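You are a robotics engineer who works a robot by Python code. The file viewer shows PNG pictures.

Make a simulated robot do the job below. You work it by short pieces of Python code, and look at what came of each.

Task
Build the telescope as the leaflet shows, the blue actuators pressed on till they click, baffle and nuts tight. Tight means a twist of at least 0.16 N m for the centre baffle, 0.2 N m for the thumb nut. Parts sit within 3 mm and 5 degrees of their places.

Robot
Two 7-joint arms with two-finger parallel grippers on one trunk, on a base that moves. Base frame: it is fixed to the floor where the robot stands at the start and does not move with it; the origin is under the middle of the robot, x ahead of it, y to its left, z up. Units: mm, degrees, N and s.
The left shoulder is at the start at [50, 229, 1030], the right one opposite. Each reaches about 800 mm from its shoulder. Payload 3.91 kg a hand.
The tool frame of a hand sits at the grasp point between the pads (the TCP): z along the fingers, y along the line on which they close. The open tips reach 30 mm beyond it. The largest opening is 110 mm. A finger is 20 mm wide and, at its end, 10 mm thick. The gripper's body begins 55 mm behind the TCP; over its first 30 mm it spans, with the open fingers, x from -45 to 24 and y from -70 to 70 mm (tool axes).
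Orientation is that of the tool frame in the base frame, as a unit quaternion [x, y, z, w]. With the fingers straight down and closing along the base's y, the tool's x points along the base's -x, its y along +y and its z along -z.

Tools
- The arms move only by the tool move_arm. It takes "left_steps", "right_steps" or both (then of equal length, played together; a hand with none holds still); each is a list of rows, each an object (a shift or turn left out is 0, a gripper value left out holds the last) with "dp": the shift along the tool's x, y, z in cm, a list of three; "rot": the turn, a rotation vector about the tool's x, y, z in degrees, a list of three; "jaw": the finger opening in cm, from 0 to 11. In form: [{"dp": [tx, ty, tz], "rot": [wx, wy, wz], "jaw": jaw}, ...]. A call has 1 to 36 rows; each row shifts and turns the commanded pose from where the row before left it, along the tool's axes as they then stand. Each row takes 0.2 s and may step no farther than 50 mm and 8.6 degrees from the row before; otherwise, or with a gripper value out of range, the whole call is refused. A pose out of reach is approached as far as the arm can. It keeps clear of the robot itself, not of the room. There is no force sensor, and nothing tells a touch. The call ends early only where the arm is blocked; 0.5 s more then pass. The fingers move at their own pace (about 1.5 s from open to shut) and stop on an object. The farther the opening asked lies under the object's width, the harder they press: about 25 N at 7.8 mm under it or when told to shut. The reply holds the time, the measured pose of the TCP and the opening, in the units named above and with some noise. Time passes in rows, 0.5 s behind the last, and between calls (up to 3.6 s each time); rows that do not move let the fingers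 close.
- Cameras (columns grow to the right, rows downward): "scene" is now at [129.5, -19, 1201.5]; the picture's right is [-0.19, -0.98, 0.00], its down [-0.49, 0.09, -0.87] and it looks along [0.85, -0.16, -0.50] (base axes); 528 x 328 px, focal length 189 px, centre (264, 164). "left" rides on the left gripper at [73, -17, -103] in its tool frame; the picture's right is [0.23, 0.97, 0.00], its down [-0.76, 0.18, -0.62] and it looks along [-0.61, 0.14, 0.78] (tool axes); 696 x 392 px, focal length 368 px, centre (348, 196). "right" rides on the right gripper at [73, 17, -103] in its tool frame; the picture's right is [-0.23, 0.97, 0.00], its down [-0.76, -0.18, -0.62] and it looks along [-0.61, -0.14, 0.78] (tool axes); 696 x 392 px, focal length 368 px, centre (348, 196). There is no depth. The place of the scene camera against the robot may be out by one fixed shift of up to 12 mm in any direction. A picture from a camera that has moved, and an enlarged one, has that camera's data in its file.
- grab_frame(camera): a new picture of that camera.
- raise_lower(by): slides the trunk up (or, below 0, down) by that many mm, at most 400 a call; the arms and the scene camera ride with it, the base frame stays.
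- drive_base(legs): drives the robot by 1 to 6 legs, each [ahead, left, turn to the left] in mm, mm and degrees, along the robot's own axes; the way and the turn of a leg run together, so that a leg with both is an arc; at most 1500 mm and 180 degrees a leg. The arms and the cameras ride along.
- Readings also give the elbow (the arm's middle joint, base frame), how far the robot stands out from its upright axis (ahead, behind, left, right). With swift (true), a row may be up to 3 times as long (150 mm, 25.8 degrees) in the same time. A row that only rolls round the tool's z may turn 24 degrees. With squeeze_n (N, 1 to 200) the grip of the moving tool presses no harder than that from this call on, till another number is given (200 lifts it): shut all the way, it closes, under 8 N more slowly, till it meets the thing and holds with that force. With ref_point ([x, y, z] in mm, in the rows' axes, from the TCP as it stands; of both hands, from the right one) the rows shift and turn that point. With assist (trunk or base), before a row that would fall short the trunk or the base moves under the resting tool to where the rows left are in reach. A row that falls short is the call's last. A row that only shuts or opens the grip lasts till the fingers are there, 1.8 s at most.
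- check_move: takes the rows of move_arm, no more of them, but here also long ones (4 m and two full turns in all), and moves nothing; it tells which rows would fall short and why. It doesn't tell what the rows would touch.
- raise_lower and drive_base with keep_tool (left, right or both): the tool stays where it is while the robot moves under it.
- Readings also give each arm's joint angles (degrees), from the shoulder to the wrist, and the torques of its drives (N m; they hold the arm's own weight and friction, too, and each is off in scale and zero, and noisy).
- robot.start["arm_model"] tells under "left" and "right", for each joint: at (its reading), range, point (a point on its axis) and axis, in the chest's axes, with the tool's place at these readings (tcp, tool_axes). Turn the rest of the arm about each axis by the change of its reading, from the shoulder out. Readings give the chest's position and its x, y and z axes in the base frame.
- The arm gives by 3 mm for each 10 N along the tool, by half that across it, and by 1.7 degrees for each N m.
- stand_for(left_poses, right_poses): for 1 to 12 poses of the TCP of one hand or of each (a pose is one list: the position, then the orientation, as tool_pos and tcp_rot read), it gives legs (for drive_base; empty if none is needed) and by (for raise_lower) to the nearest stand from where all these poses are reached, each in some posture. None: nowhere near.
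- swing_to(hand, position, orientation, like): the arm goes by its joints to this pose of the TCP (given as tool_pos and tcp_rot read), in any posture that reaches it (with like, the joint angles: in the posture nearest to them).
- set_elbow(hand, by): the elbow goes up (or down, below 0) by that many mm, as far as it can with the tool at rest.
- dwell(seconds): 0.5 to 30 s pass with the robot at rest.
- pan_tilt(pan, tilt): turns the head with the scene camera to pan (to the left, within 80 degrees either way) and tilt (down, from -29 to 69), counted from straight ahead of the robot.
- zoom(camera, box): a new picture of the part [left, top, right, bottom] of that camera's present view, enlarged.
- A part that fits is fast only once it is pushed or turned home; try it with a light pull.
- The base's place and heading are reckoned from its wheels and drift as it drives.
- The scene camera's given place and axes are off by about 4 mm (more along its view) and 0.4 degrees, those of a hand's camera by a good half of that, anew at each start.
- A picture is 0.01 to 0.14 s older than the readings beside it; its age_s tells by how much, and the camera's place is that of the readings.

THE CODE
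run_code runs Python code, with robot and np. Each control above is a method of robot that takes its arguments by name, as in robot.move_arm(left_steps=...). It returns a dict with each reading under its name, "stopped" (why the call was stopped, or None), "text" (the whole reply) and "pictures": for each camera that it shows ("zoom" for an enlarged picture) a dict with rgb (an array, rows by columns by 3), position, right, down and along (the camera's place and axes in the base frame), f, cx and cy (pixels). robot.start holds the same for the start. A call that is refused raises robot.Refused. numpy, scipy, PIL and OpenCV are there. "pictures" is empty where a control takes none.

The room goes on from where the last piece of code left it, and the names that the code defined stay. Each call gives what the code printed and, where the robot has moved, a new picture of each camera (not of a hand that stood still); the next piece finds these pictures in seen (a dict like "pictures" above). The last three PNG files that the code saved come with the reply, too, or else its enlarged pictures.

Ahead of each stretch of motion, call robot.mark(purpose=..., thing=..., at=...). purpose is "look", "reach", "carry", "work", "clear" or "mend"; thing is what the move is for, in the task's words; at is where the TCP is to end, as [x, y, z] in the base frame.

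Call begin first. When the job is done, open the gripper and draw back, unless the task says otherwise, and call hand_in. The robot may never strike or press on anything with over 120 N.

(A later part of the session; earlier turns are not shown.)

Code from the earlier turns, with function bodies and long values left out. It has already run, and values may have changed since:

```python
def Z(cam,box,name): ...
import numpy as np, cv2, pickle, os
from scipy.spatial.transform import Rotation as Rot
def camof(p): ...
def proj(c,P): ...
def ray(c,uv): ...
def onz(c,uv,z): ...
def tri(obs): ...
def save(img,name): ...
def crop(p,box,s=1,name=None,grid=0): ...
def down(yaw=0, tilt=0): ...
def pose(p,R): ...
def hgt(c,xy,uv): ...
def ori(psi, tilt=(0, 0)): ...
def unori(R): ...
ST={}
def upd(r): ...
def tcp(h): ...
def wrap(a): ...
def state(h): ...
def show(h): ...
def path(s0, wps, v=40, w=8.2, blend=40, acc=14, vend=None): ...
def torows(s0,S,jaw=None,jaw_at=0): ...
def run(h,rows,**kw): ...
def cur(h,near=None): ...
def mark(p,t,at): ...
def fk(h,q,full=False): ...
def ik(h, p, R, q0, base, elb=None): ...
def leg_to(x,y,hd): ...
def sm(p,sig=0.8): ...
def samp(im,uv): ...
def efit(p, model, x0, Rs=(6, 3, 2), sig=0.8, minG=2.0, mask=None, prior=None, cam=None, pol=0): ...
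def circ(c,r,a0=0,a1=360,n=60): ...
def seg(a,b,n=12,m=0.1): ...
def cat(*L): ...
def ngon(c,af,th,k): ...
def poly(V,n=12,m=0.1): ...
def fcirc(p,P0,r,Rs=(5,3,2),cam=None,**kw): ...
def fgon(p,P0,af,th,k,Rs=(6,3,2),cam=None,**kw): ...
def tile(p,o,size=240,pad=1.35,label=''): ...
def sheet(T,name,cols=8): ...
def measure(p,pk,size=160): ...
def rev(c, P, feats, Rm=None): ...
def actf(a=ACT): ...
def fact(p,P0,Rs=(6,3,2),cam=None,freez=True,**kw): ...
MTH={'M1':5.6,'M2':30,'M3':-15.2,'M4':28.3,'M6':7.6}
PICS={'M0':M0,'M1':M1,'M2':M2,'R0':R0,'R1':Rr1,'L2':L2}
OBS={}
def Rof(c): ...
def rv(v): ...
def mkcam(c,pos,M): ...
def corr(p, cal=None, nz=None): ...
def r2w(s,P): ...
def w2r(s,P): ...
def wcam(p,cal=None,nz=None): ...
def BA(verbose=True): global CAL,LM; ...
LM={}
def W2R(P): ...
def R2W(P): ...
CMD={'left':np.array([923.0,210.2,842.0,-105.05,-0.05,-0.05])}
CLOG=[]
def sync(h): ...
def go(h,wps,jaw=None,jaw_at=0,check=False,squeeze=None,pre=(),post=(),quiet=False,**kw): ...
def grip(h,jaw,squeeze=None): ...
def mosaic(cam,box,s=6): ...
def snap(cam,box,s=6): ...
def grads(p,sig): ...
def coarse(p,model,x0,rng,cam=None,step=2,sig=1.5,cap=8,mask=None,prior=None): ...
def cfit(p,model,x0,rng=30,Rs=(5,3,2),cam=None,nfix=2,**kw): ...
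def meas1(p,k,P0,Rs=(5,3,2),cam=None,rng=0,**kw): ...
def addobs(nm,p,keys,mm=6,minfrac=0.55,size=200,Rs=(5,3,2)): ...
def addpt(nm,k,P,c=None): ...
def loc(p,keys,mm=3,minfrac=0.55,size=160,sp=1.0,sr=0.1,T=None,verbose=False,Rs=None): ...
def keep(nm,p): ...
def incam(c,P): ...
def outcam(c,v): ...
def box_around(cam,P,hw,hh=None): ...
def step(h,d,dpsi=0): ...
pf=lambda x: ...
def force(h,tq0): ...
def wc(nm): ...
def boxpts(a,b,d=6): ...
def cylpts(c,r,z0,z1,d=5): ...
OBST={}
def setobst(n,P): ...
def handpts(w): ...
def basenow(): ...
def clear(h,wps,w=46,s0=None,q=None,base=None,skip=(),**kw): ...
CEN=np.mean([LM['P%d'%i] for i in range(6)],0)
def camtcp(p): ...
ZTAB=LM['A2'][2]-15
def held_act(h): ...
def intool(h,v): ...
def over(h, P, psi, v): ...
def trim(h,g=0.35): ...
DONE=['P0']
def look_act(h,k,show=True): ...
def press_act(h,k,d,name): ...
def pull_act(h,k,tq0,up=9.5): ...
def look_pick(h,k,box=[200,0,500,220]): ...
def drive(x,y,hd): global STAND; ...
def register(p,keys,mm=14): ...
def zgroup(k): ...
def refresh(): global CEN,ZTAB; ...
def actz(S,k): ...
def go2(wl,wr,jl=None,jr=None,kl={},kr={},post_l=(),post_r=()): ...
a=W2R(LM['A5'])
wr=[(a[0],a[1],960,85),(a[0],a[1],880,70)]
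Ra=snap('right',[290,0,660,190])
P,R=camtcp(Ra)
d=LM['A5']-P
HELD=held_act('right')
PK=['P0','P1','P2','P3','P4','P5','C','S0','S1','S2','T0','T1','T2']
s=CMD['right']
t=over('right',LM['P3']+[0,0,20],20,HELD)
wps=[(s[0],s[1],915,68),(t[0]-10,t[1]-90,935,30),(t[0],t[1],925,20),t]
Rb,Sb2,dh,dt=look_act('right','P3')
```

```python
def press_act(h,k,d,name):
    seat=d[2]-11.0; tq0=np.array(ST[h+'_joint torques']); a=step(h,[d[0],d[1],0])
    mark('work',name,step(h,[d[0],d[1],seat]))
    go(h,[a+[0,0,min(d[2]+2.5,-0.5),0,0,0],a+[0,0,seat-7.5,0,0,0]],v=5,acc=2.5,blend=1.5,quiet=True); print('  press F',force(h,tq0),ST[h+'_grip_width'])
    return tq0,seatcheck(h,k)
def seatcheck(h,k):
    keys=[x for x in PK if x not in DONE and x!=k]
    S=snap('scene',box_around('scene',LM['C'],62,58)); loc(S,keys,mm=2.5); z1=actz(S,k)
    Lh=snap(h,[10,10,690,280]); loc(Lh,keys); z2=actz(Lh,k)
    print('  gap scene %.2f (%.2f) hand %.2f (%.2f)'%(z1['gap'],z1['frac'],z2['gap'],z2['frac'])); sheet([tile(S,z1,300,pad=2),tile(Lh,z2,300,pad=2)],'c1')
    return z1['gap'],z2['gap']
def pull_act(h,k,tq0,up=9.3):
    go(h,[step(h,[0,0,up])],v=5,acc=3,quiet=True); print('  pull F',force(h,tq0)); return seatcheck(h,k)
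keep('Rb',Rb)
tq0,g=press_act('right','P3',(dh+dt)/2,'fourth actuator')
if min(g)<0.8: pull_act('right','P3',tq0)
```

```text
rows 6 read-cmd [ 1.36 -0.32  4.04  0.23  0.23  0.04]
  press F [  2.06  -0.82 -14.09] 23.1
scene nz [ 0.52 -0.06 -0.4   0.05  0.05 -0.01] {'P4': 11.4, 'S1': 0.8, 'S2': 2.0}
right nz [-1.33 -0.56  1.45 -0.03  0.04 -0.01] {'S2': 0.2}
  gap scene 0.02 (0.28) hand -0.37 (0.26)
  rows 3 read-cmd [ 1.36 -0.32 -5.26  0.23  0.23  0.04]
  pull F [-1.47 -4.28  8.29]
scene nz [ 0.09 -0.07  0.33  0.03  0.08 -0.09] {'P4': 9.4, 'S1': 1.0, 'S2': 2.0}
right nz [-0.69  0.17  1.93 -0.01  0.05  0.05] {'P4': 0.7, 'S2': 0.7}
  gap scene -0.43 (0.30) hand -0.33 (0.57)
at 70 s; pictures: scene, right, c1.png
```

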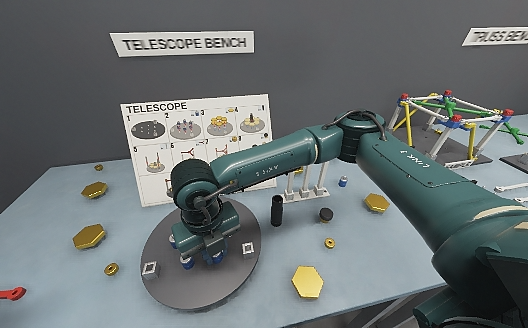

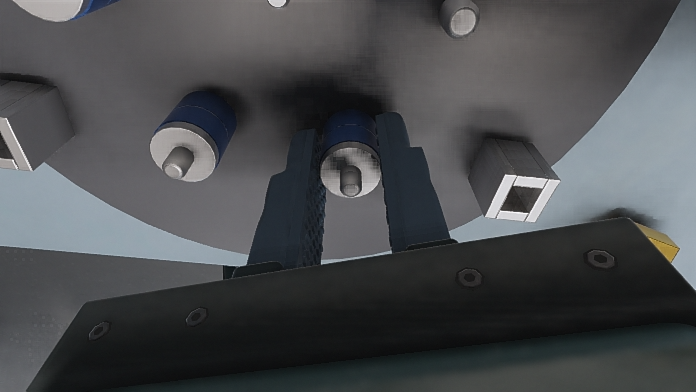

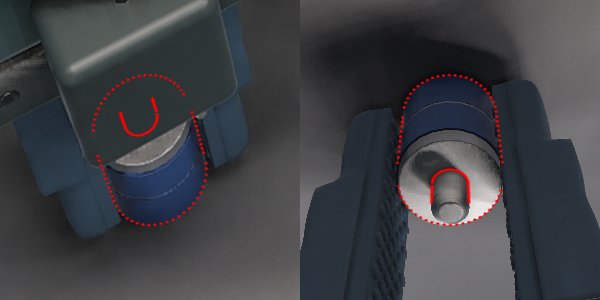

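```python
DONE.append('P3'); PK.append('T3'); setobst('aP3',cylpts(LM['P3'],12,835,875))
s=CMD['right']; a=W2R(LM['A4'])
wps=[(s[0],s[1],950,20),(765,-330,985,-15),(800,-570,975,-60),(a[0],a[1]-6,925,-70),(a[0],a[1],880,-70)]
q=clear('right',wps,42,blend=[35,80,70,25]); clear('right',[(a[0],a[1],838,-70)],42,s0=wps[-1],q=q); go('right',wps,blend=[35,80,70,25],check=True)
```

```text
clear(hand,arm): {'post0': (44, 87), 'post1': (38, 81), 'post2': (34, 65), 'A4': (10, 999), 'S2': (19, 999), 'aP2': (12, 999), 'aP3': (9, 999)} ikerr 0.0 j7 84..96 elbz 1087 q [ 86.  73. -90.  88. -91.  86.  96.] rows 18
clear(hand,arm): {'A4': (6, 131), 'M4': (41, 999)} ikerr 0.0 j7 96..96 elbz 1082 q [ 81.  72. -92.  87. -92.  80.  96.] rows 3
18 rows: every row is in reach
at 70 s; pictures: scene
```

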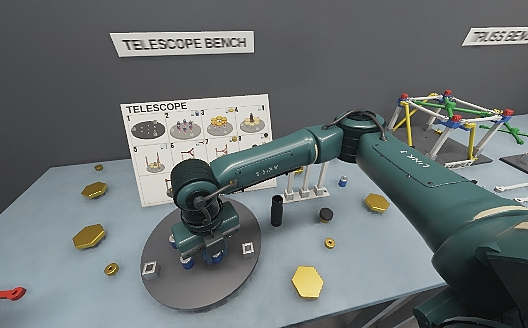

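```python
mark('clear','fourth actuator',[s[0],s[1],950]); grip('right',42)
mark('reach','fifth actuator',[a[0],a[1],839])
go('right',wps,blend=[35,80,70,25]); trim('right')
Rc,o,d=look_pick('right','A4')
PICS['Rc']=Rc; OBS['Rc']={'A4':o}
```

```text
right t 70.9 p [ 703.7 -142.8  873. ] psi 19.92 tilt [0. 0.] w 42.2 q [86.1, 19.1, -93.0, 112.8, -95.0, 87.4, 84.1] elb [756.7, -437.6, 1078.8] tq [13.4, -0.12, 6.4, 1.13, -0.06, 0.04, 0.03] stop None
right t 75.0 p [ 887.9 -561.9  880. ] psi -69.96 tilt [0.16 0.03] w 42.2 q [84.4, 72.5, -89.2, 88.1, -91.5, 85.4, 95.8] elb [613.1, -675.0, 1093.3] tq [10.77, 1.43, 6.46, 1.16, -0.15, -0.13, -0.04] stop None
  rows 18 read-cmd [ 1.31 -1.21  0.    0.04  0.16  0.03]
A4 seen-expected [-0.88 -1.17] [] 0.74 part-tcp [ -0.49   0.75 -63.82]
at 75 s; pictures: scene, right, c1.png
```

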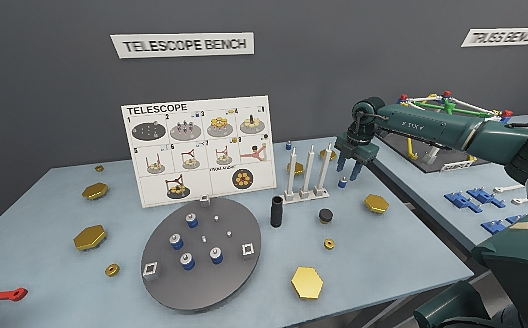

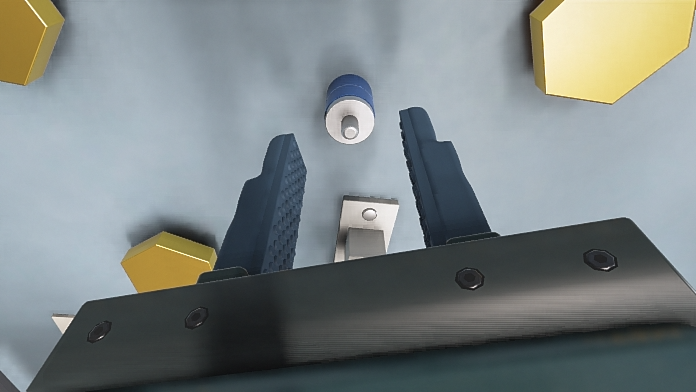

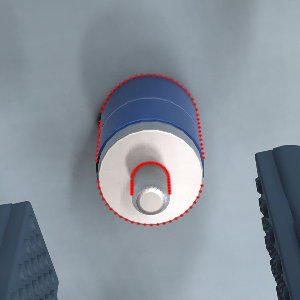

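```python
go('right',[step('right',[d[0],d[1],-10]),step('right',[d[0],d[1],d[2]-15+39.5])],v=20,acc=9,blend=8,post=[{'jaw':0}],quiet=True); print(ST['right_grip_width'])
HELD=held_act('right'); OBST.pop('A4')
assert 22<ST['right_grip_width']<24.5
s=CMD['right']; t=over('right',LM['P5']+[0,0,20],10,HELD)
wps=[(s[0],s[1]-4,925,-70),(795,-570,980,-60),(760,-330,990,-15),(t[0],t[1],950,10),t]
clear('right',wps,24,blend=[25,70,80,35])
mark('carry','fifth actuator',t-[0,0,17,0])
go('right',wps,blend=[25,70,80,35]); trim('right')
Rb,Sb2,dh,dt=look_act('right','P5')
```

```text
rows 5 read-cmd [ 0.64 -1.24  0.42  0.03  0.1   0.02]
23.0
held in tool [-0.15  0.39 41.56] 0.57
clear(hand,arm): {'post2': (41, 52), 'S0': (42, 999), 'aP0': (20, 999)} ikerr 0.0 j7 74..96 elbz 1086 q [ 86.  19. -90.  93. -93.  89.  74.] rows 19
right t 81.2 p [ 806.1 -143.2  890. ] psi 9.98 tilt [-0.02  0.23] w 23.0 q [87.8, 19.2, -90.5, 93.4, -92.0, 88.9, 74.5] elb [755.9, -440.5, 1084.7] tq [14.92, -0.16, 6.54, 0.9, -0.25, -0.15, 0.06] stop None
  rows 19 read-cmd [-1.07 -1.76 -1.75 -0.02 -0.02  0.23]
right nz [ 0.81  1.41  0.62  0.04 -0.    0.02] {'T0': 0.6, 'T1': 0.5}
scene nz [ 0.12  0.   -0.06  0.01 -0.   -0.01] {'P4': 0.5, 'C': 0.2, 'S1': 0.2, 'S2': 0.1, 'T0': 0.3, 'T1': 0.2, 'T2': 0.6, 'T3': 0.9}
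to pin: hand [ 1.99 -0.41 -4.55] 0.60 scene [ 1.45 -0.46 -4.55] 0.79 tri [ 1.77 -0.4  -4.93] 0.00
at 81 s; pictures: scene, right, c1.png
```

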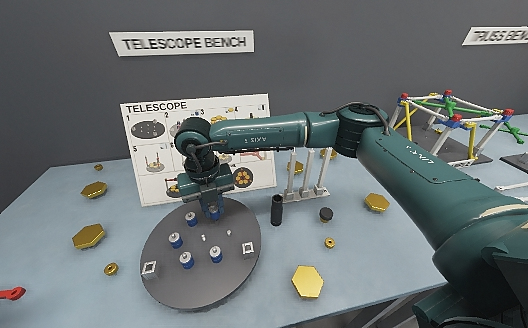

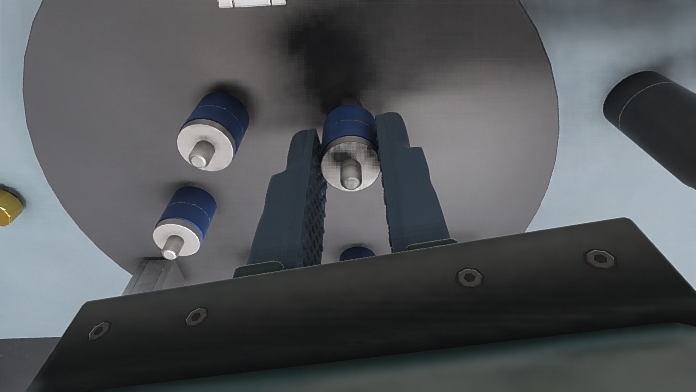

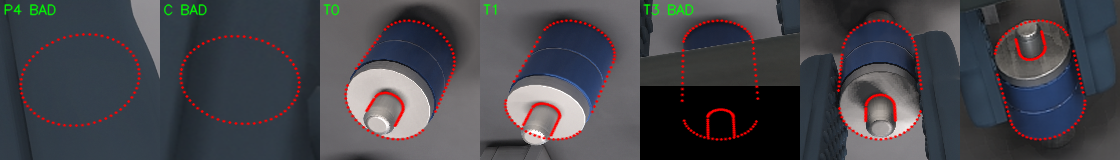

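```python
keep('Rb2',Rb); keep('Sb2',Sb2)
tq0,g=press_act('right','P5',dt,'fifth actuator')
if max(g)<0.8: pull_act('right','P5',tq0,7.5)
```

```text
rows 6 read-cmd [-1.06  0.15  5.79 -0.12  0.24 -0.06]
  press F [  2.05  -0.61 -12.62] 23.1
scene nz [ 0.04 -0.06  0.03  0.01 -0.01 -0.01] {'P4': 0.5, 'C': 0.1, 'S1': 0.2, 'S2': 0.0, 'T0': 0.3, 'T1': 0.2, 'T2': 0.6, 'T3': 1.0}
right nz [ 0.62  2.19  0.38  0.04 -0.01 -0.03] {'T0': 0.2}
  gap scene 0.30 (0.79) hand -0.06 (0.71)
  rows 3 read-cmd [-1.06  0.25 -1.71 -0.12  0.24 -0.06]
  pull F [-1.67 -4.94  4.08]
scene nz [-0.1   0.07  0.08  0.02 -0.01  0.  ] {'P4': 0.6, 'C': 0.2, 'S1': 0.3, 'S2': 0.1, 'T0': 0.3, 'T1': 0.3, 'T2': 0.6, 'T3': 1.0}
right nz [ 0.79  2.09  0.27  0.04 -0.01 -0.03] {'T0': 0.2}
  gap scene 0.25 (0.77) hand -0.13 (0.70)
at 83 s; pictures: scene, right, c1.png
```

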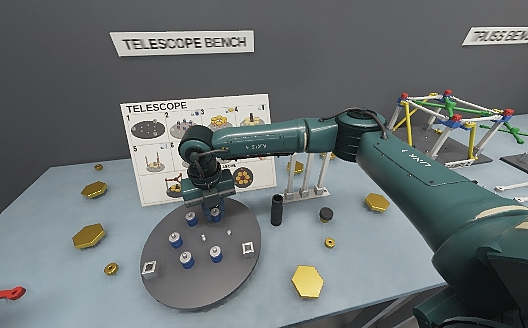

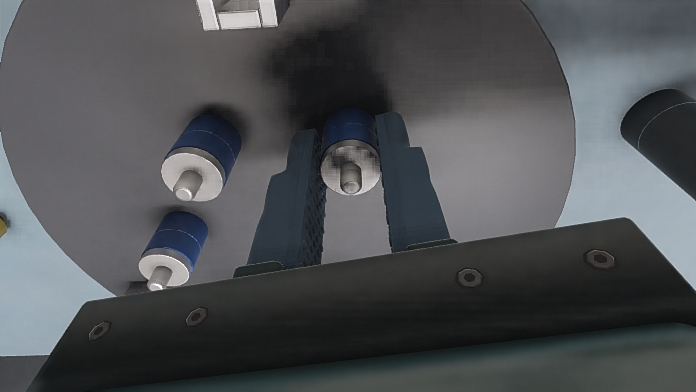

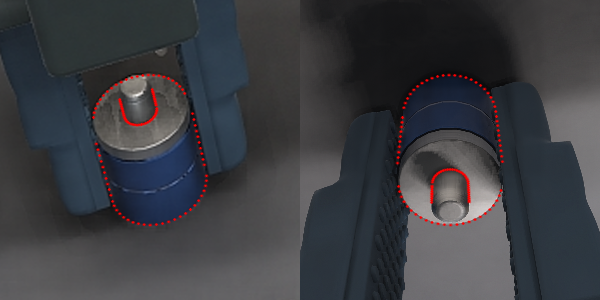

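```python
g=pull_act('right','P5',tq0,1.8)
```

```text
rows 1 read-cmd [-1.06  0.25 -3.51 -0.12  0.24 -0.06]
  pull F [-1.66 -4.47  7.65]
scene nz [-0.04 -0.07  0.09  0.01 -0.01 -0.01] {'P4': 0.6, 'C': 0.3, 'S1': 0.3, 'S2': 0.1, 'T0': 0.3, 'T1': 0.2, 'T2': 0.6, 'T3': 0.9}
right nz [ 0.78  2.1   0.27  0.04 -0.01 -0.03] {'T0': 0.2}
  gap scene 0.29 (0.79) hand -0.15 (0.67)
at 84 s; pictures: scene, c1.png
```

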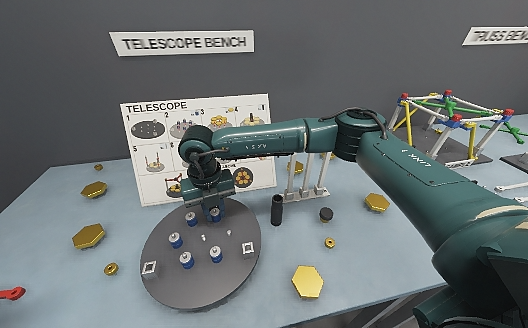

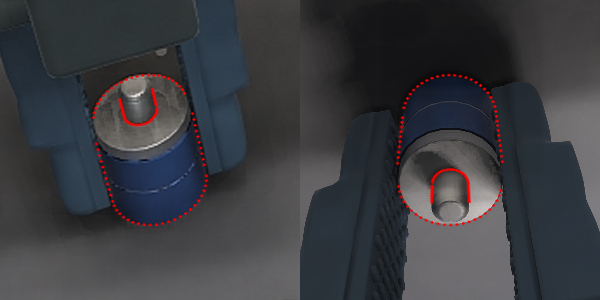

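```python
DONE.append('P5'); PK.append('T5'); setobst('aP5',cylpts(LM['P5'],12,835,875))
def carried(s,b0,b1):
    p=Rot.from_euler('z',b1[2]-b0[2],degrees=True).apply([s[0]-b0[0],s[1]-b0[1],0])+[b1[0],b1[1],s[2]]; return np.r_[p,s[3]+b1[2]-b0[2]]
s=CMD['right']; up=(800,-235,1030,25)
q1=clear('right',[(s[0],s[1],935,10),up],42)
B=(372,-345,50,1101); s1=carried(up,basenow(),B); print(s1)
a=W2R(LM['A3']); print(a)
wps=[(860,-330,1075,110),(1060,-490,1060,155),(a[0],a[1]-8,960,165),(a[0],a[1],880,165)]
q=clear('right',wps,42,s0=s1,q=q1,base=B,blend=[80,80,30]); q=clear('right',[(a[0],a[1],838,165)],42,s0=wps[-1],q=q,base=B)
for k,psi in [('M6',-52),('M6',-112),('M5',-35),('M5',25),('M4',28)]:
    m=W2R(LM[k]); print(k,psi,end=' '); clear('right',[(m[0],m[1],838,psi)],76,s0=(m[0],m[1],1000,psi),q=[85,70,-90,90,-90,85,90],base=B)
```

```text
clear(hand,arm): {'S0': (41, 999), 'aP0': (12, 999), 'aP5': (8, 999)} ikerr 0.0 j7 56..74 elbz 1087 q [100.  34. -80. 103. -78. 103.  56.] rows 7
[ 737.65  -94.8  1030.     64.9 ]
[1146.21 -451.59  815.12]
clear(hand,arm): {'post0': (41, 90), 'A3': (9, 999), 'wall': (20, 13)} ikerr 13.7 j7 -141..53 elbz 1123 q [ 117.   70. -144.   51.  -64.   75. -141.] rows 20
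clear(hand,arm): {'A3': (4, 131), 'wall': (21, 13)} ikerr 0.0 j7 -143..-142 elbz 1127 q [ 109.   68. -143.   49.  -60.   69. -143.] rows 3
M6 -52 clear(hand,arm): {'leaf': (27, 48), 'post2': (45, 33), 'M6': (2, 999)} ikerr 0.0 j7 108..109 elbz 1100 q [ 82.  95. -95. 101. -92.  76. 109.] rows 6
M6 -112 clear(hand,arm): {'leaf': (42, 48), 'post1': (44, 55), 'post2': (52, 33), 'M6': (4, 999)} ikerr 0.0 j7 168..168 elbz 1100 q [ 81.  95. -95. 101. -92.  76. 168.] rows 6
M5 -35 clear(hand,arm): {'M5': (1, 999)} ikerr 0.0 j7 60..61 elbz 1103 q [  85.  104. -100.   80.  -86.   75.   60.] rows 6
M5 25 clear(hand,arm): {'M5': (1, 999)} ikerr 0.0 j7 0..1 elbz 1103 q [  84.  104. -100.   80.  -86.   75.    0.] rows 6
M4 28 clear(hand,arm): {'M4': (2, 999)} ikerr 21.4 j7 -3..11 elbz 1034 q [ 16. 140. -92. 136. -76.  14.   6.] rows 6
at 84 s; pictures: none, as the robot has not moved
```

```python
for a_,b_ in [((111,45),(109,32)),((245,40),(254,31)),((119,69),(117,57))]:
    print(tri([(wc('M2'),(np.array(a_)-[80,120])*6.),(wc('M4'),(np.array(b_)-[100,100])*6.)]))
mark('clear','fifth actuator',up); grip('right',42)
go('right',[(s[0],s[1],935,10),(800,-235,985,25)],quiet=True); trim('right')
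mark('reach','sixth actuator',[738,-95,1035])
z0=ST['chest position'][2]; upd(robot.raise_lower(by=50)); print(ST['chest position'])
for h in CMD: CMD[h][2]+=50
drive(372,-345,50); print(CMD); show('right')
```

```text
(array([1215.66,   87.69, 1222.4 ]), [1.5216659184625418, 1.5216659184624122])
(array([1229.1 , -332.22, 1220.65]), [0.043887253427754645, 0.04388725342738389])
(array([1209.22,   91.55, 1162.43]), [0.021673700924332497, 0.021673700924481197])
right t 84.5 p [ 809.1 -142.8  875.6] psi 9.87 tilt [0.23 0.02] w 41.9 q [86.4, 19.3, -91.4, 92.8, -93.3, 87.5, 73.9] elb [758.6, -440.2, 1078.5] tq [15.32, -0.58, 6.68, 0.55, -0.07, 0.0, -0.04] stop None
  rows 6 read-cmd [ 2.    0.3  -0.9  -0.04  0.16 -0.2 ]
[358.6, -192.1, 1153.9]
[ 376.4 -339.    50.6] None [530.0, 295.0, 597.0, 454.0] [375.3, -339.8, 1154.4]
{'left': array([ 312.3 ,  162.4 , 1034.2 ,   80.51,    0.41,    0.05]), 'right': array([ 739.2 ,  -85.4 , 1035.  ,   65.41,    0.06,   -0.1 ])}
right t 89.8 p [ 739.2  -85.4 1035. ] psi 65.41 tilt [ 0.06 -0.1 ] w 41.9 q [95.7, 35.8, -83.9, 105.8, -83.1, 97.8, 55.9] elb [876.3, -345.9, 1179.9] tq [13.42, 0.22, 6.57, 0.06, -0.12, -0.05, -0.04] stop None
at 90 s; pictures: scene, right, left
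```

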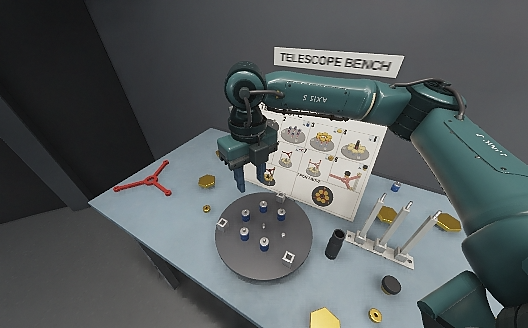

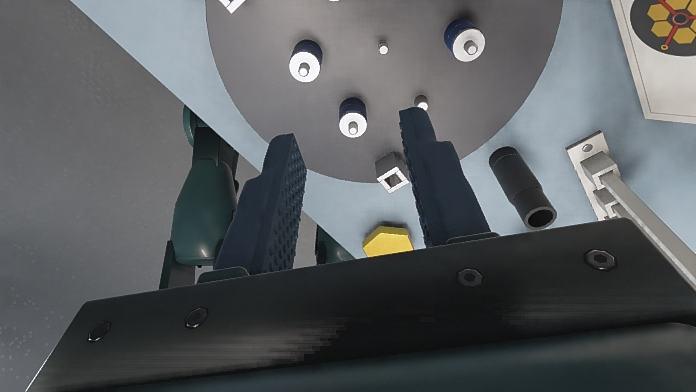

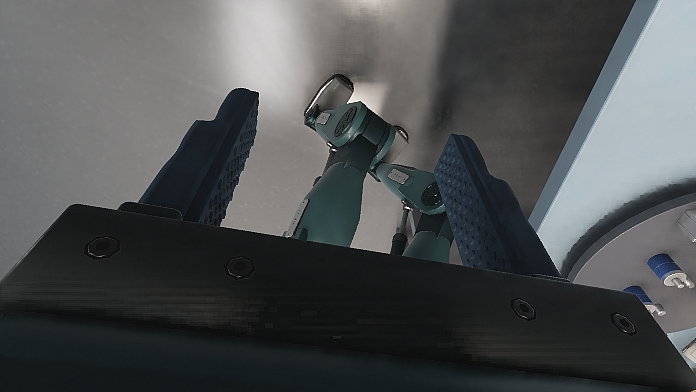

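```python
M5=snap('scene',[190,165,470,328]); register(M5,['S1','S2','M1','B'],mm=16)
T=addobs('M5',M5,['P4','C','S1','S2','T0','T1','T2','T3','T5','M1','M5','M6','N1','N2','A3','B','D'],mm=2,Rs=(3,2),size=120)
R5=snap('right',[270,10,570,240]); T+=addobs('R5',R5,['T2','T3','T5','C','S2','B'],mm=6,size=120); sheet(T,'c1',12)
BA(False); refresh()
a=W2R(LM['A3']); print(a)
wps=[(860,-330,1075,110),(1060,-485,1060,155),(a[0],a[1]-6,960,165),(a[0],a[1],880,165)]
q=clear('right',wps,42,blend=[80,80,30]); go('right',wps,blend=[80,80,30],check=True)
```

```text
S1 [-1.46  1.42] 1.00
S2 [-1.24  1.6 ] 1.00
M1 [-1.53  1.68] 0.83
B [-1.14  1.69] 1.00
stand [ 1.93 -7.95 -0.15] [-0.05 -0.13 -0.01  0.05  0.05  0.01  0.01  0.07 -0.01]
P4 [ 755.18 -178.31    4.39] [ 0.01 -0.01] 0.20 1.00
C [ 755.63 -117.81    2.94] [0.04 0.1 ] 0.11 1.00
S1 [698.35 -18.29  22.05   0.08] [ 0.01 -0.05] 0.18 1.00
S2 [ 697.79 -217.16   21.95    0.03] [0.07 0.07] 0.14 1.00
T0 [808.01 -87.78] [0.07 0.02] 0.25 0.96
T1 [755.71 -57.44] [-0.03  0.03] 0.20 0.96
T2 [703.29 -87.44] [-0.08  0.12] 0.16 0.97
T3 [ 703.13 -147.84] [0.22 0.17] 0.14 0.96
T5 [ 807.88 -148.2 ] [0.27 0.08] 0.20 0.95
M1 [837.04 172.82  57.12   5.53] [0.14 0.12] 0.22 0.83
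M5 [1047.98 -595.72   57.11   24.97] [ 0.95 -1.11] 0.27 0.85
M6 [ 991.96 -432.27   55.91    9.26] [0.85 0.93] 0.30 0.46
N1 [739.31  87.93   3.58] [-0.01 -0.22] 0.20 1.00
N2 [ 694.44 -420.27    3.81] [-0.05  0.01] 0.33 0.95
A3 [1146.76 -459.  ] [ 0.49 -0.38] 0.24 0.85
B [ 789.62 -307.19   10.55] [0.15 0.05] 0.25 1.00
D [ 768.03 -444.25   16.92] [ 0.34 -0.25] 0.39 0.72
T2 [704.14 -87.36] [0.77 0.2 ] 0.44 1.00
T3 [ 703.79 -147.89] [0.87 0.12] 0.39 0.98
T5 [ 808.59 -148.46] [ 0.98 -0.17] 0.53 0.88
C [ 756.35 -117.97    2.99] [ 0.77 -0.07] 0.15 1.00
S2 [ 698.37 -217.23   21.81   -0.2 ] [ 0.64 -0.  ] 0.31 0.98
B [ 789.87 -307.79   10.46] [ 0.39 -0.55] 0.25 1.00
scene [-1.   -2.45  6.39 -0.09  0.03  0.1 ] +- [1.04 2.03 1.69 0.04 0.06 0.05]
shift [ 0.43  0.01  2.26 -5.6   4.36  0.  ] +- [0.84 0.84 2.64 1.   0.99 0.01]
left [-1.37  0.31  0.8  -0.03 -0.11  0.01] +- [0.43 0.84 1.01 0.1  0.08 0.07]
right [-1.75 -1.55 -2.27  0.12  0.23 -0.06] +- [0.52 0.86 1.03 0.08 0.08 0.07]
stand0 [-0.6  -0.77  0.04 -0.   -0.01  0.  ] +- [0.85 0.88 0.25 0.03 0.02 0.05]
stand1 [-0.  0.  0. -0.  0.  0.] +- [0. 0. 0. 0. 0. 0.]
stand2 [ 0.62 -5.77 -0.12  0.01  0.01 -0.1 ] +- [0.76 0.74 0.24 0.03 0.03 0.05]
stand3 [ 1.61 -7.92 -0.07  0.01  0.01 -0.11] +- [1.12 1.1  0.26 0.03 0.03 0.07]
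Sb2 rms 0.17 [ 0.03 -0.02 -0.03 -0.    0.   -0.  ] []
M5 rms 0.34 [ 0.    0.06 -0.04  0.05  0.02 -0.01] []
R5 rms 0.19 [-0.   -0.38 -0.27  0.    0.02  0.04] []
[1145.03 -450.13  814.98]
clear(hand,arm): {'post0': (42, 125), 'A3': (9, 999), 'wall': (21, 14)} ikerr 0.0 j7 -139..54 elbz 1130 q [  76.   75.  -88.   51.  -85.   78. -139.] rows 20
20 rows: every row is in reach
at 90 s; pictures: scene, c1.png
```

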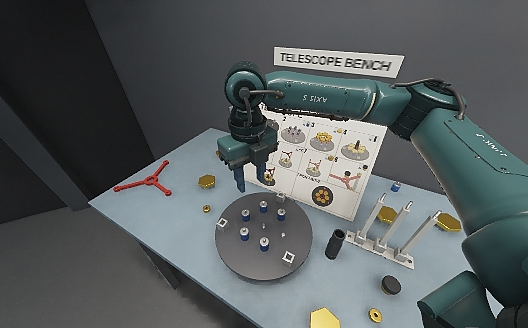

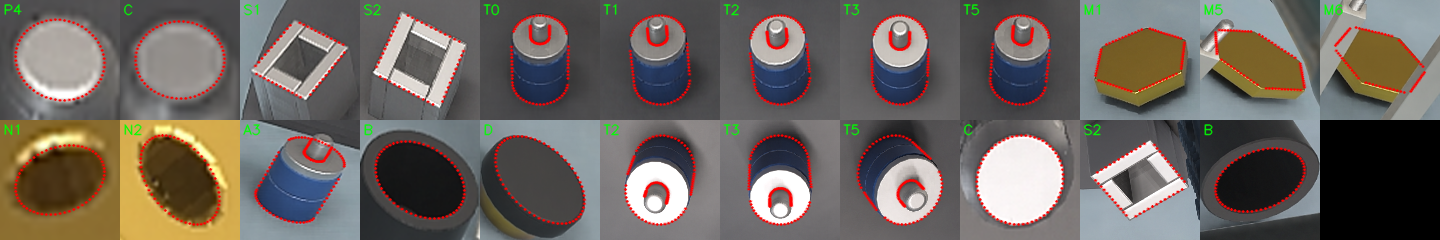

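```python
wps=[(860,-330,1075,110),(1055,-485,1060,155),(a[0]-8,a[1]-6,960,165),(a[0],a[1],880,165)]
mark('reach','sixth actuator',[a[0],a[1],839])
go('right',wps,blend=[80,80,30]); trim('right')
Rd,o,d=look_pick('right','A3')
PICS['Rd']=Rd; OBS['Rd']={'A3':o}
```

```text
right t 94.1 p [1144.2 -449.2  878.7] psi 164.94 tilt [0.05 0.34] w 41.9 q [73.5, 75.0, -85.9, 50.4, -85.4, 78.3, -139.4] elb [875.2, -558.0, 1129.2] tq [9.52, 4.39, 4.77, 0.29, -0.16, -0.1, 0.05] stop None
  rows 20 read-cmd [-0.83  0.93 -1.3  -0.06  0.05  0.34]
A3 seen-expected [ 0.65 -0.07] [] 0.92 part-tcp [  1.63   0.26 -63.02]
at 94 s; pictures: scene, right, c1.png
```

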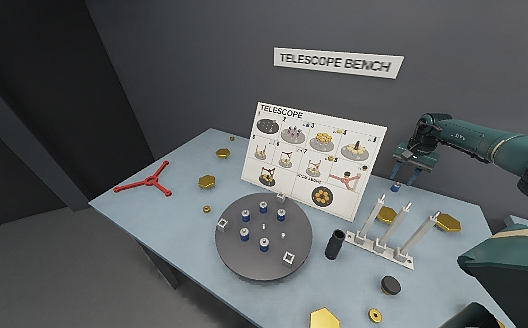

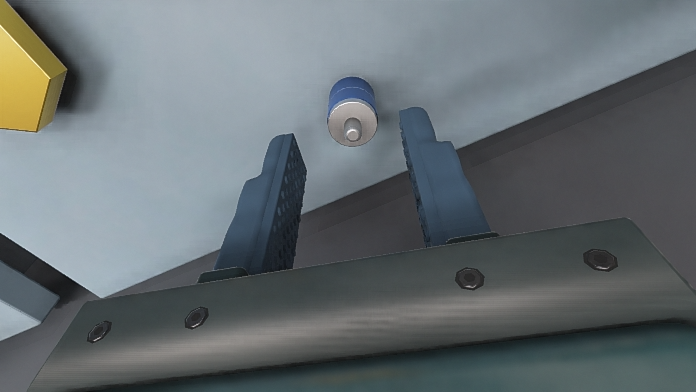

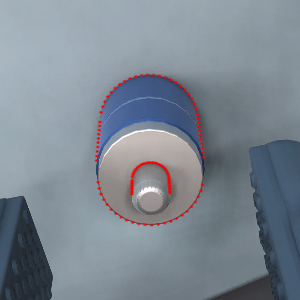

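```python
go('right',[step('right',[d[0],d[1],-10]),step('right',[d[0],d[1],d[2]-15+39.5])],v=20,acc=9,blend=8,post=[{'jaw':0}],quiet=True); print(ST['right_grip_width'])
HELD=held_act('right'); OBST.pop('A3')
assert 22<ST['right_grip_width']<24.5
s=CMD['right']; t=over('right',LM['P4']+[0,0,20],10,HELD)
wps=[(s[0]-8,s[1]-6,950,160),(1050,-485,1070,130),(850,-320,1085,65),(t[0],t[1],965,10),t]
clear('right',wps,24,blend=[30,80,80,40])
mark('carry','sixth actuator',t-[0,0,17,0])
go('right',wps,blend=[30,80,80,40]); trim('right')
Rb,Sb2,dh,dt=look_act('right','P4')
```

```text
rows 5 read-cmd [ 1.93  0.64  0.38 -0.04  0.13  0.09]
22.9
held in tool [-0.56 -0.48 41.83] 0.46
clear(hand,arm): {'post0': (43, 42), 'S2': (36, 999), 'wall': (21, 13), 'aP3': (26, 999), 'aP5': (34, 999)} ikerr 0.0 j7 -140..111 elbz 1103 q [  75.   52.  -88.  121. -103.   87.  111.] rows 25
right t 101.4 p [ 753.6 -169.4  889.3] psi 10.21 tilt [ 0.25 -0.21] w 23.0 q [79.5, 51.7, -92.5, 121.6, -101.5, 84.4, 111.1] elb [891.5, -437.6, 1116.3] tq [11.22, 0.9, 6.01, 1.64, -0.17, -0.05, 0.0] stop None
  rows 25 read-cmd [-0.43  1.34 -2.54  0.21  0.25 -0.21]
right nz [-0.76  0.55  0.62  0.02  0.03  0.  ] {'C': 0.1}
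scene nz [-0.09  0.51 -0.17  0.04  0.02 -0.02] {'C': 0.2, 'S1': 0.1, 'S2': 0.3, 'T1': 0.2, 'T2': 0.2, 'T3': 0.2}
to pin: hand [ 0.87 -0.06 -3.4 ] 0.46 scene [-0.37 -0.26 -3.4 ] 0.60 tri [ 0.26 -0.04 -4.43] 0.01
at 101 s; pictures: scene, right, c1.png
```

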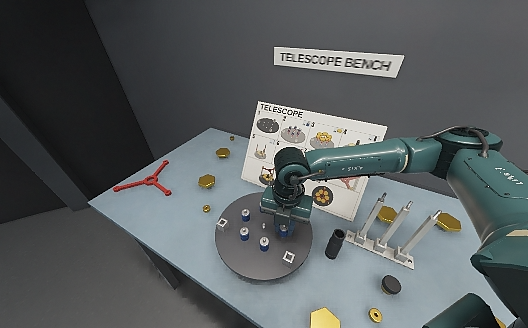

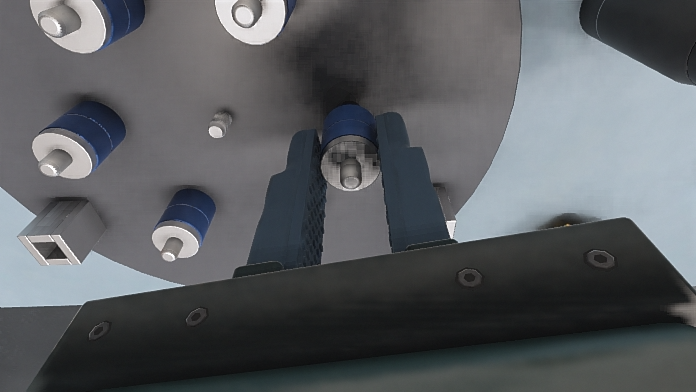

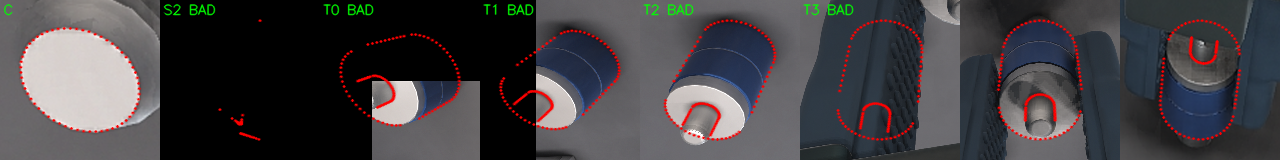

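```python
tq0,g=press_act('right','P4',dt,'sixth actuator')
if min(g)<0.8: pull_act('right','P4',tq0,9.0)
```

```text
rows 6 read-cmd [ 1.36  0.72  7.08  0.14  0.31 -0.47]
  press F [ -0.95   0.51 -14.66] 22.8
scene nz [-0.17  0.39 -0.01  0.05  0.01 -0.03] {'C': 0.2, 'S1': 0.2, 'S2': 0.2, 'T1': 0.2, 'T2': 0.1, 'T3': 0.3}
right nz [-0.96  0.48  0.15 -0.01  0.01 -0.03] {'C': 0.6, 'T1': 0.3, 'T2': 0.2}
  gap scene 0.25 (0.53) hand 0.57 (0.74)
  rows 3 read-cmd [ 1.46  0.82 -1.92  0.02  0.18 -0.36]
  pull F [-2.09 -2.43  7.26]
scene nz [-0.21  0.43 -0.08  0.04  0.02 -0.02] {'C': 0.1, 'S1': 0.1, 'S2': 0.2, 'T1': 0.2, 'T2': 0.2, 'T3': 0.3}
right nz [-1.03  0.48  0.2   0.    0.01 -0.01] {'C': 0.5, 'T1': 0.1, 'T2': 0.3}
  gap scene 0.30 (0.54) hand 0.53 (0.79)
at 104 s; pictures: scene, right, c1.png
```

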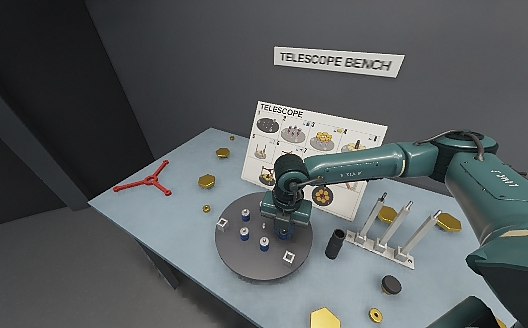

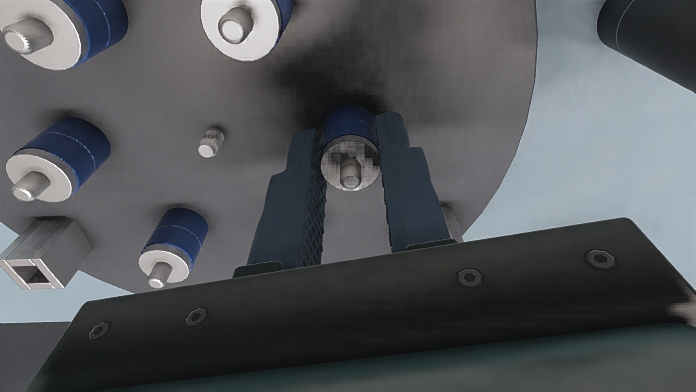

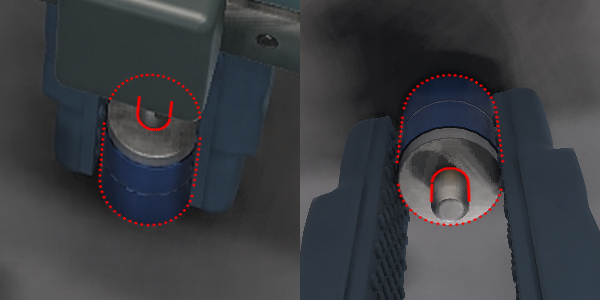

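```python
DONE.append('P4'); PK.append('T4'); setobst('aP4',cylpts(LM['P4'],12,835,875))
s=CMD['right']; a=W2R(LM['M6']); ps=MTH['M6']-90
wps=[(s[0],s[1],960,10),(830,-290,1075,-30),(a[0]-5,a[1]-5,1070,ps),(a[0],a[1],960,ps),(a[0],a[1],868,ps)]
q=clear('right',wps,78,blend=[40,80,60,20]); clear('right',[(a[0],a[1],838,ps)],78,s0=wps[-1],q=q)
mark('clear','sixth actuator',[s[0],s[1],960]); grip('right',42)
mark('reach','first mirror',[a[0],a[1],838])
go('right',wps,blend=[40,80,60,20],jaw=78,jaw_at=4); trim('right')
Re,o,d=look_pick('right','M6',[220,0,480,220])
S=snap('scene',box_around('scene',LM['C'],62,58)); cs=loc(S,['C','S1','S2','T0','T1','T2','T3','T5'],mm=2)
for k in range(6):
    q=meas1(S,'T%d'%k,LM['T%d'%k],cam=cs,Rs=(3,2)); v=q['P']-LM['C']; print(k,np.hypot(*v[:2]).round(2),np.degrees(np.arctan2(v[1],v[0])).round(2),end='; ')
keep('S12',S); OBS['S12']['T4']=meas1(S,'T4',LM['T4'],cam=cs,Rs=(3,2))
```

```text
clear(hand,arm): {'leaf': (44, 56), 'post0': (43, 49), 'post1': (42, 53), 'M6': (14, 999), 'S2': (37, 999), 'aP2': (37, 999), 'aP3': (25, 999), 'aP5': (37, 999), 'aP4': (27, 999)} ikerr 0.0 j7 111..139 elbz 1113 q [  83.   95. -101.  101.  -93.   72.  139.] rows 20
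clear(hand,arm): {'leaf': (44, 48), 'post1': (42, 58), 'post2': (48, 42), 'M6': (4, 999)} ikerr 0.0 j7 139..139 elbz 1148 q [  80.   93. -104.   99.  -93.   67.  139.] rows 3
right t 104.6 p [ 755.1 -171.   878. ] psi 10.10 tilt [0. 0.] w 41.9 q [77.8, 51.7, -92.9, 120.8, -103.0, 83.2, 110.7] elb [890.0, -435.9, 1109.9] tq [10.94, 0.4, 5.78, 1.4, -0.07, -0.01, -0.09] stop None
right t 109.1 p [ 990.4 -427.4  868.7] psi -82.13 tilt [ 0.25 -0.06] w 78.1 q [74.3, 96.0, -92.7, 101.2, -92.0, 71.5, 138.4] elb [816.5, -651.2, 1153.8] tq [5.17, 3.3, 6.24, 0.75, -0.17, -0.07, -0.02] stop None
  rows 20 read-cmd [ 0.55 -2.43  0.7   0.27  0.25 -0.06]
M6 seen-expected [ 1.07 -0.49] [57.51  7.61] 0.92 part-tcp [  0.63   2.01 -45.09]
scene nz [-0.09  0.53 -0.13  0.04  0.03 -0.03] {'C': 0.1, 'S1': 0.2, 'S2': 0.2, 'T0': 0.2, 'T1': 0.2, 'T2': 0.2, 'T3': 0.2, 'T5': 0.2}
0 60.46 29.87; 1 60.48 89.83; 2 60.46 149.82; 3 60.46 -150.19; 4 60.43 -90.2; 5 60.42 -30.14;
at 109 s; pictures: scene, right, c1.png
```

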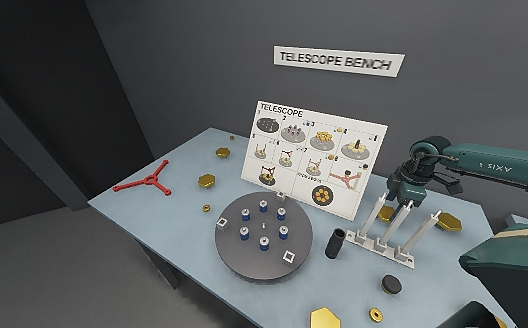

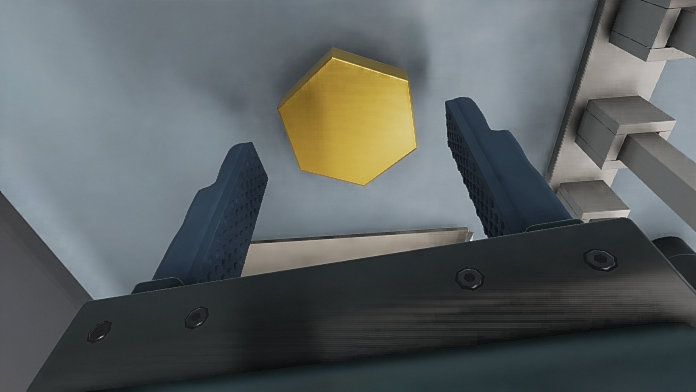

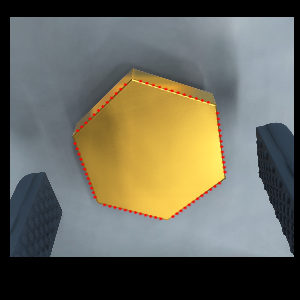

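```python
PICS['Re']=Re; OBS['Re']={'M6':o}; BA(False); refresh()
def hexm(z): return lambda x:poly(ngon((x[0],x[1],z),x[2],x[3],6))
def pick_mir(h,o,d,Lh):
    P,R=camtcp(Lh); psi=unori(R)[0]; dpsi=(o['x'][3]+30-psi+30)%60-30; print('dpsi',dpsi)
    go(h,[step(h,[d[0],d[1],-9],dpsi),step(h,[d[0],d[1],d[2]+15.5],dpsi)],v=16,acc=8,blend=6,post=[{'jaw':0}],quiet=True); print(ST[h+'_grip_width'])
    Lh=snap(h,[220,50,480,260]); c=Lh['wc']=wcam(Lh); P,R=camtcp(Lh); z=LM['M1'][2]
    q=cfit(Lh,hexm(z),[P[0],P[1],57.5,unori(R)[0]-30],40,(8,4,2),c); Pc=np.r_[q['x'][:2],z]
    dth=(q['x'][3]+30-unori(R)[0]+30)%60-30
    print('held in tool',R.inv().apply(Pc-P),'af %.2f dth %.2f frac %.2f'%(q['x'][2],dth,q['frac'])); sheet([tile(Lh,q,400,pad=1.5)],'c1')
    return incam(c,Pc),dth
HELD,DTH=pick_mir('right',o,d,Re)
```

```text
scene [-0.86 -2.4   6.53 -0.09  0.02  0.1 ] +- [1.01 2.01 1.69 0.03 0.06 0.04]
shift [ 0.4  -0.11  2.35 -5.62  4.59  0.  ] +- [0.8  0.8  2.64 0.88 0.9  0.01]
left [-1.37  0.31  0.81 -0.02 -0.11  0.01] +- [0.43 0.84 1.01 0.1  0.08 0.07]
right [-1.67 -1.55 -2.28  0.12  0.23 -0.06] +- [0.44 0.83 1.02 0.08 0.08 0.07]
stand0 [-0.79 -0.81  0.03 -0.   -0.01 -0.  ] +- [0.78 0.81 0.25 0.03 0.02 0.05]
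stand1 [-0.  0.  0. -0.  0.  0.] +- [0. 0. 0. 0. 0. 0.]
stand2 [ 0.52 -5.76 -0.11  0.01  0.01 -0.1 ] +- [0.71 0.68 0.23 0.03 0.03 0.05]
stand3 [ 1.21 -7.74 -0.08  0.01  0.01 -0.12] +- [0.91 0.87 0.25 0.03 0.03 0.06]
Rd rms 0.02 [-0.07 -0.13 -0.   -0.    0.   -0.  ] []
S12 rms 0.15 [-0.03  0.18 -0.04  0.03  0.02 -0.  ] []
Re rms 0.05 [-0.39  0.22  0.06  0.01  0.01  0.01] []
dpsi -0.21637666808484823
  rows 4 read-cmd [ 0.93  0.21  0.84 -0.1   0.16 -0.04]
57.3
held in tool [ 1.9   0.   15.61] af 57.30 dth 0.03 frac 0.86
at 111 s; pictures: scene, right, c1.png
```

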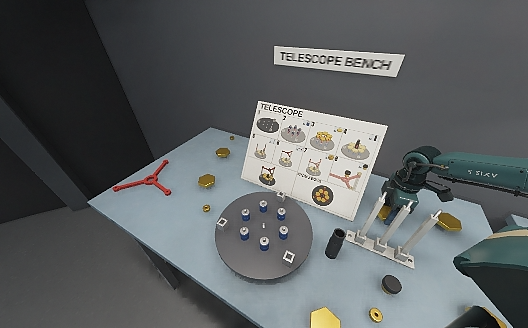

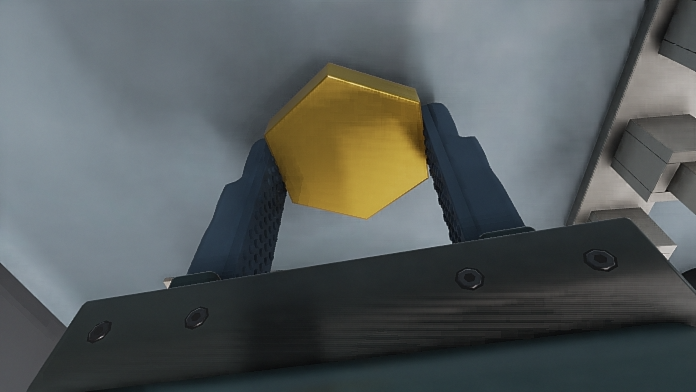

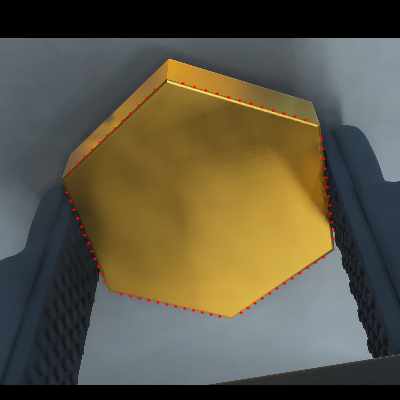

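```python
OBST.pop('M6'); PK=['C','S0','S1','S2']+['T%d'%i for i in range(6)]
v=LM['T1']-LM['T4']; PYAW=np.degrees(np.arctan2(v[1],v[0]))-90; HM=LM['M1'][2]-ZTAB; print(PYAW,HM,ZTAB,LM['T0'])
def mtop(k): return np.r_[LM[k][:2],LM['T0'][2]-15+29.7+HM]
def look_mir(h,k):
    T=[]; keys=[x for x in PK if x!=k]
    Lh=snap(h,[0,0,696,280],5); c=loc(Lh,keys,T=T,minfrac=0.45)
    P0=outcam(c,HELD); psi=unori(camtcp(Lh)[1])[0]; oh=cfit(Lh,hexm(P0[2]),[P0[0],P0[1],57.4,psi-30+DTH],0,(8,4,2),c); T.append(tile(Lh,oh,160))
    Ph=np.r_[oh['x'][:2],P0[2]]
    S=snap('scene',box_around('scene',LM['C'],62,58)); cs=loc(S,keys,mm=2.5)
    o=cfit(S,lambda x:hexm(Ph[2])([x[0],x[1],57.5,x[2]]),[Ph[0],Ph[1],oh['x'][3]],6,(3,2),cs); T.append(tile(S,o,160))
    Ps=np.r_[o['x'][:2],Ph[2]]; Pt,e=tri([(c,proj(c,Ph)),(cs,proj(cs,Ps))]); g=mtop(k)
    dth=(PYAW+30-oh['x'][3]+30)%60-30
    print('to seat: hand',g-Ph,'%.2f af %.2f'%(oh['frac'],oh['x'][2]),'scene',g-Ps,'%.2f'%o['frac'],'tri',g-Pt,'%.2f'%e[0],'dth %.2f %.2f'%(dth,(PYAW+30-o['x'][2]+30)%60-30))
    sheet(T,'c1',10); return Lh,S,g-Ph,g-Pt,dth
s=CMD['right']; t=over('right',mtop('T4')+[0,0,14],0,HELD)
wps=[(s[0],s[1],960,s[3]),(s[0]-8,s[1]-5,1075,s[3]),(830,-290,1085,-30),(t[0],t[1],985,0),t]
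clear('right',wps,58,blend=[20,60,80,40])
mark('carry','first mirror',t-[0,0,14,0])
go('right',wps,blend=[20,60,80,40]); trim('right')
Rb,Sb2,dh,dt,dth=look_mir('right','T4')
```

```text
-0.18370201932943075 22.588110400309347 799.7518426859924 [807.72 -87.83 848.87]
clear(hand,arm): {'leaf': (43, 51), 'post1': (42, 46), 'S2': (36, 999), 'aP3': (30, 999), 'aP5': (34, 999), 'aP4': (20, 999)} ikerr 0.0 j7 121..140 elbz 1100 q [  75.   51.  -82.  123. -100.   92.  121.] rows 20
right t 115.9 p [ 752.5 -169.3  916. ] psi -0.34 tilt [-0.11  0.11] w 57.3 q [74.9, 51.6, -82.0, 122.7, -99.8, 91.8, 121.4] elb [887.9, -435.7, 1101.0] tq [11.91, 1.0, 6.33, 1.7, -0.05, 0.08, -0.03] stop None
  rows 20 read-cmd [ 0.37  1.31  0.14 -0.34 -0.11  0.11]
right nz [-0.78 -0.21 -0.03 -0.02  0.01 -0.02] {'C': 0.4, 'S1': 0.3, 'T0': 0.1, 'T1': 0.5}
scene nz [-0.01  0.4  -0.14  0.03  0.02 -0.01] {'C': 0.1, 'S1': 0.1, 'S2': 0.2, 'T0': 0.3, 'T1': 0.1, 'T2': 0.2, 'T3': 0.2}
to seat: hand [  1.69   0.41 -14.07] 0.94 af 57.25 scene [  3.23   0.72 -14.07] 0.64 tri [  2.43   0.35 -12.86] 0.10 dth 0.18 0.13
at 116 s; pictures: scene, right, c1.png
```

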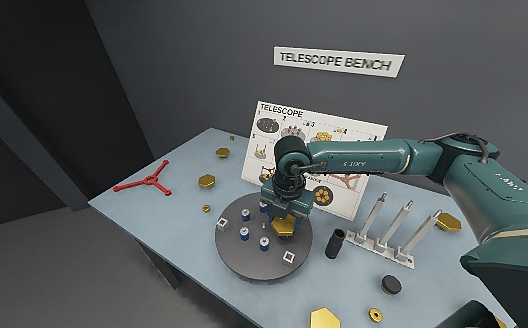

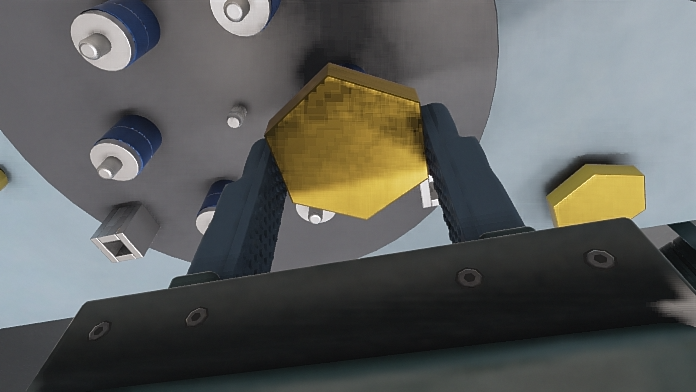

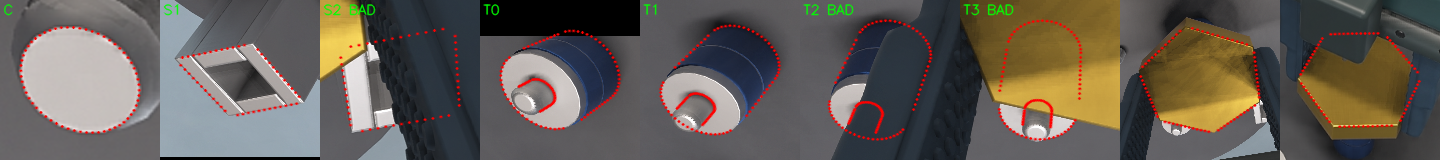

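```python
def mircheck(h,k):
    keys=[x for x in PK if x!=k]; g=mtop(k); T=[]
    Lh=snap(h,[0,0,696,280],5); c=loc(Lh,keys,minfrac=0.45); P0=outcam(c,HELD)
    oh=cfit(Lh,hexm(P0[2]),[P0[0],P0[1],57.4,PYAW+30],12,(8,4,2),c); Ph=np.r_[oh['x'][:2],P0[2]]
    S=snap('scene',box_around('scene',LM['C'],62,58)); cs=loc(S,keys,mm=2.5)
    o=cfit(S,lambda x:hexm(g[2])([x[0],x[1],57.5,x[2]]),[Ph[0],Ph[1],oh['x'][3]],8,(3,2),cs); Ps=np.r_[o['x'][:2],g[2]]
    Pt,e=tri([(c,proj(c,Ph)),(cs,proj(cs,Ps))]); print('  from seat: hand',Ph-g,'%.2f'%oh['frac'],'scene',Ps-g,'%.2f'%o['frac'],'tri',Pt-g,'th %.2f'%(oh['x'][3]-PYAW-30))
    sheet([tile(S,o,350,pad=1.8),tile(Lh,oh,350,pad=1.8)],'c1'); return Pt-g,Ph-g
def place_mir(h,k,d,dth,name,over_=2.5):
    tq0=np.array(ST[h+'_joint torques']); a=step(h,[d[0],d[1],0],dth)
    go(h,[a+[0,0,min(d[2]+11.5,-0.3),0,0,0],a+[0,0,d[2]-over_,0,0,0]],v=5,acc=2.5,blend=1.0,quiet=True); print('  F',force(h,tq0),ST[h+'_grip_width'])
    return mircheck(h,k)
r=place_mir('right','T4',dt,dth,'first mirror')
```

```text
rows 5 read-cmd [-0.39 -0.2   3.45  0.06  0.04  0.07]
  F [  1.29   4.19 -12.05] 57.3
right nz [-0.55 -0.82  1.43 -0.06  0.    0.03] {'C': 0.2, 'S1': 0.8, 'T0': 0.2, 'T1': 0.7, 'T3': 0.6, 'T5': 0.3}
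scene nz [ 0.13  0.49 -0.28  0.02  0.01 -0.01] {'C': 0.2, 'S1': 0.0, 'S2': 0.3, 'T1': 0.2, 'T2': 0.2, 'T3': 0.2}
  from seat: hand [1.53 0.05 1.43] 0.60 scene [ 0.41 -0.02  0.  ] 0.62 tri [ 0.54  0.14 -0.19] th 0.28
at 117 s; pictures: scene, right, c1.png
```

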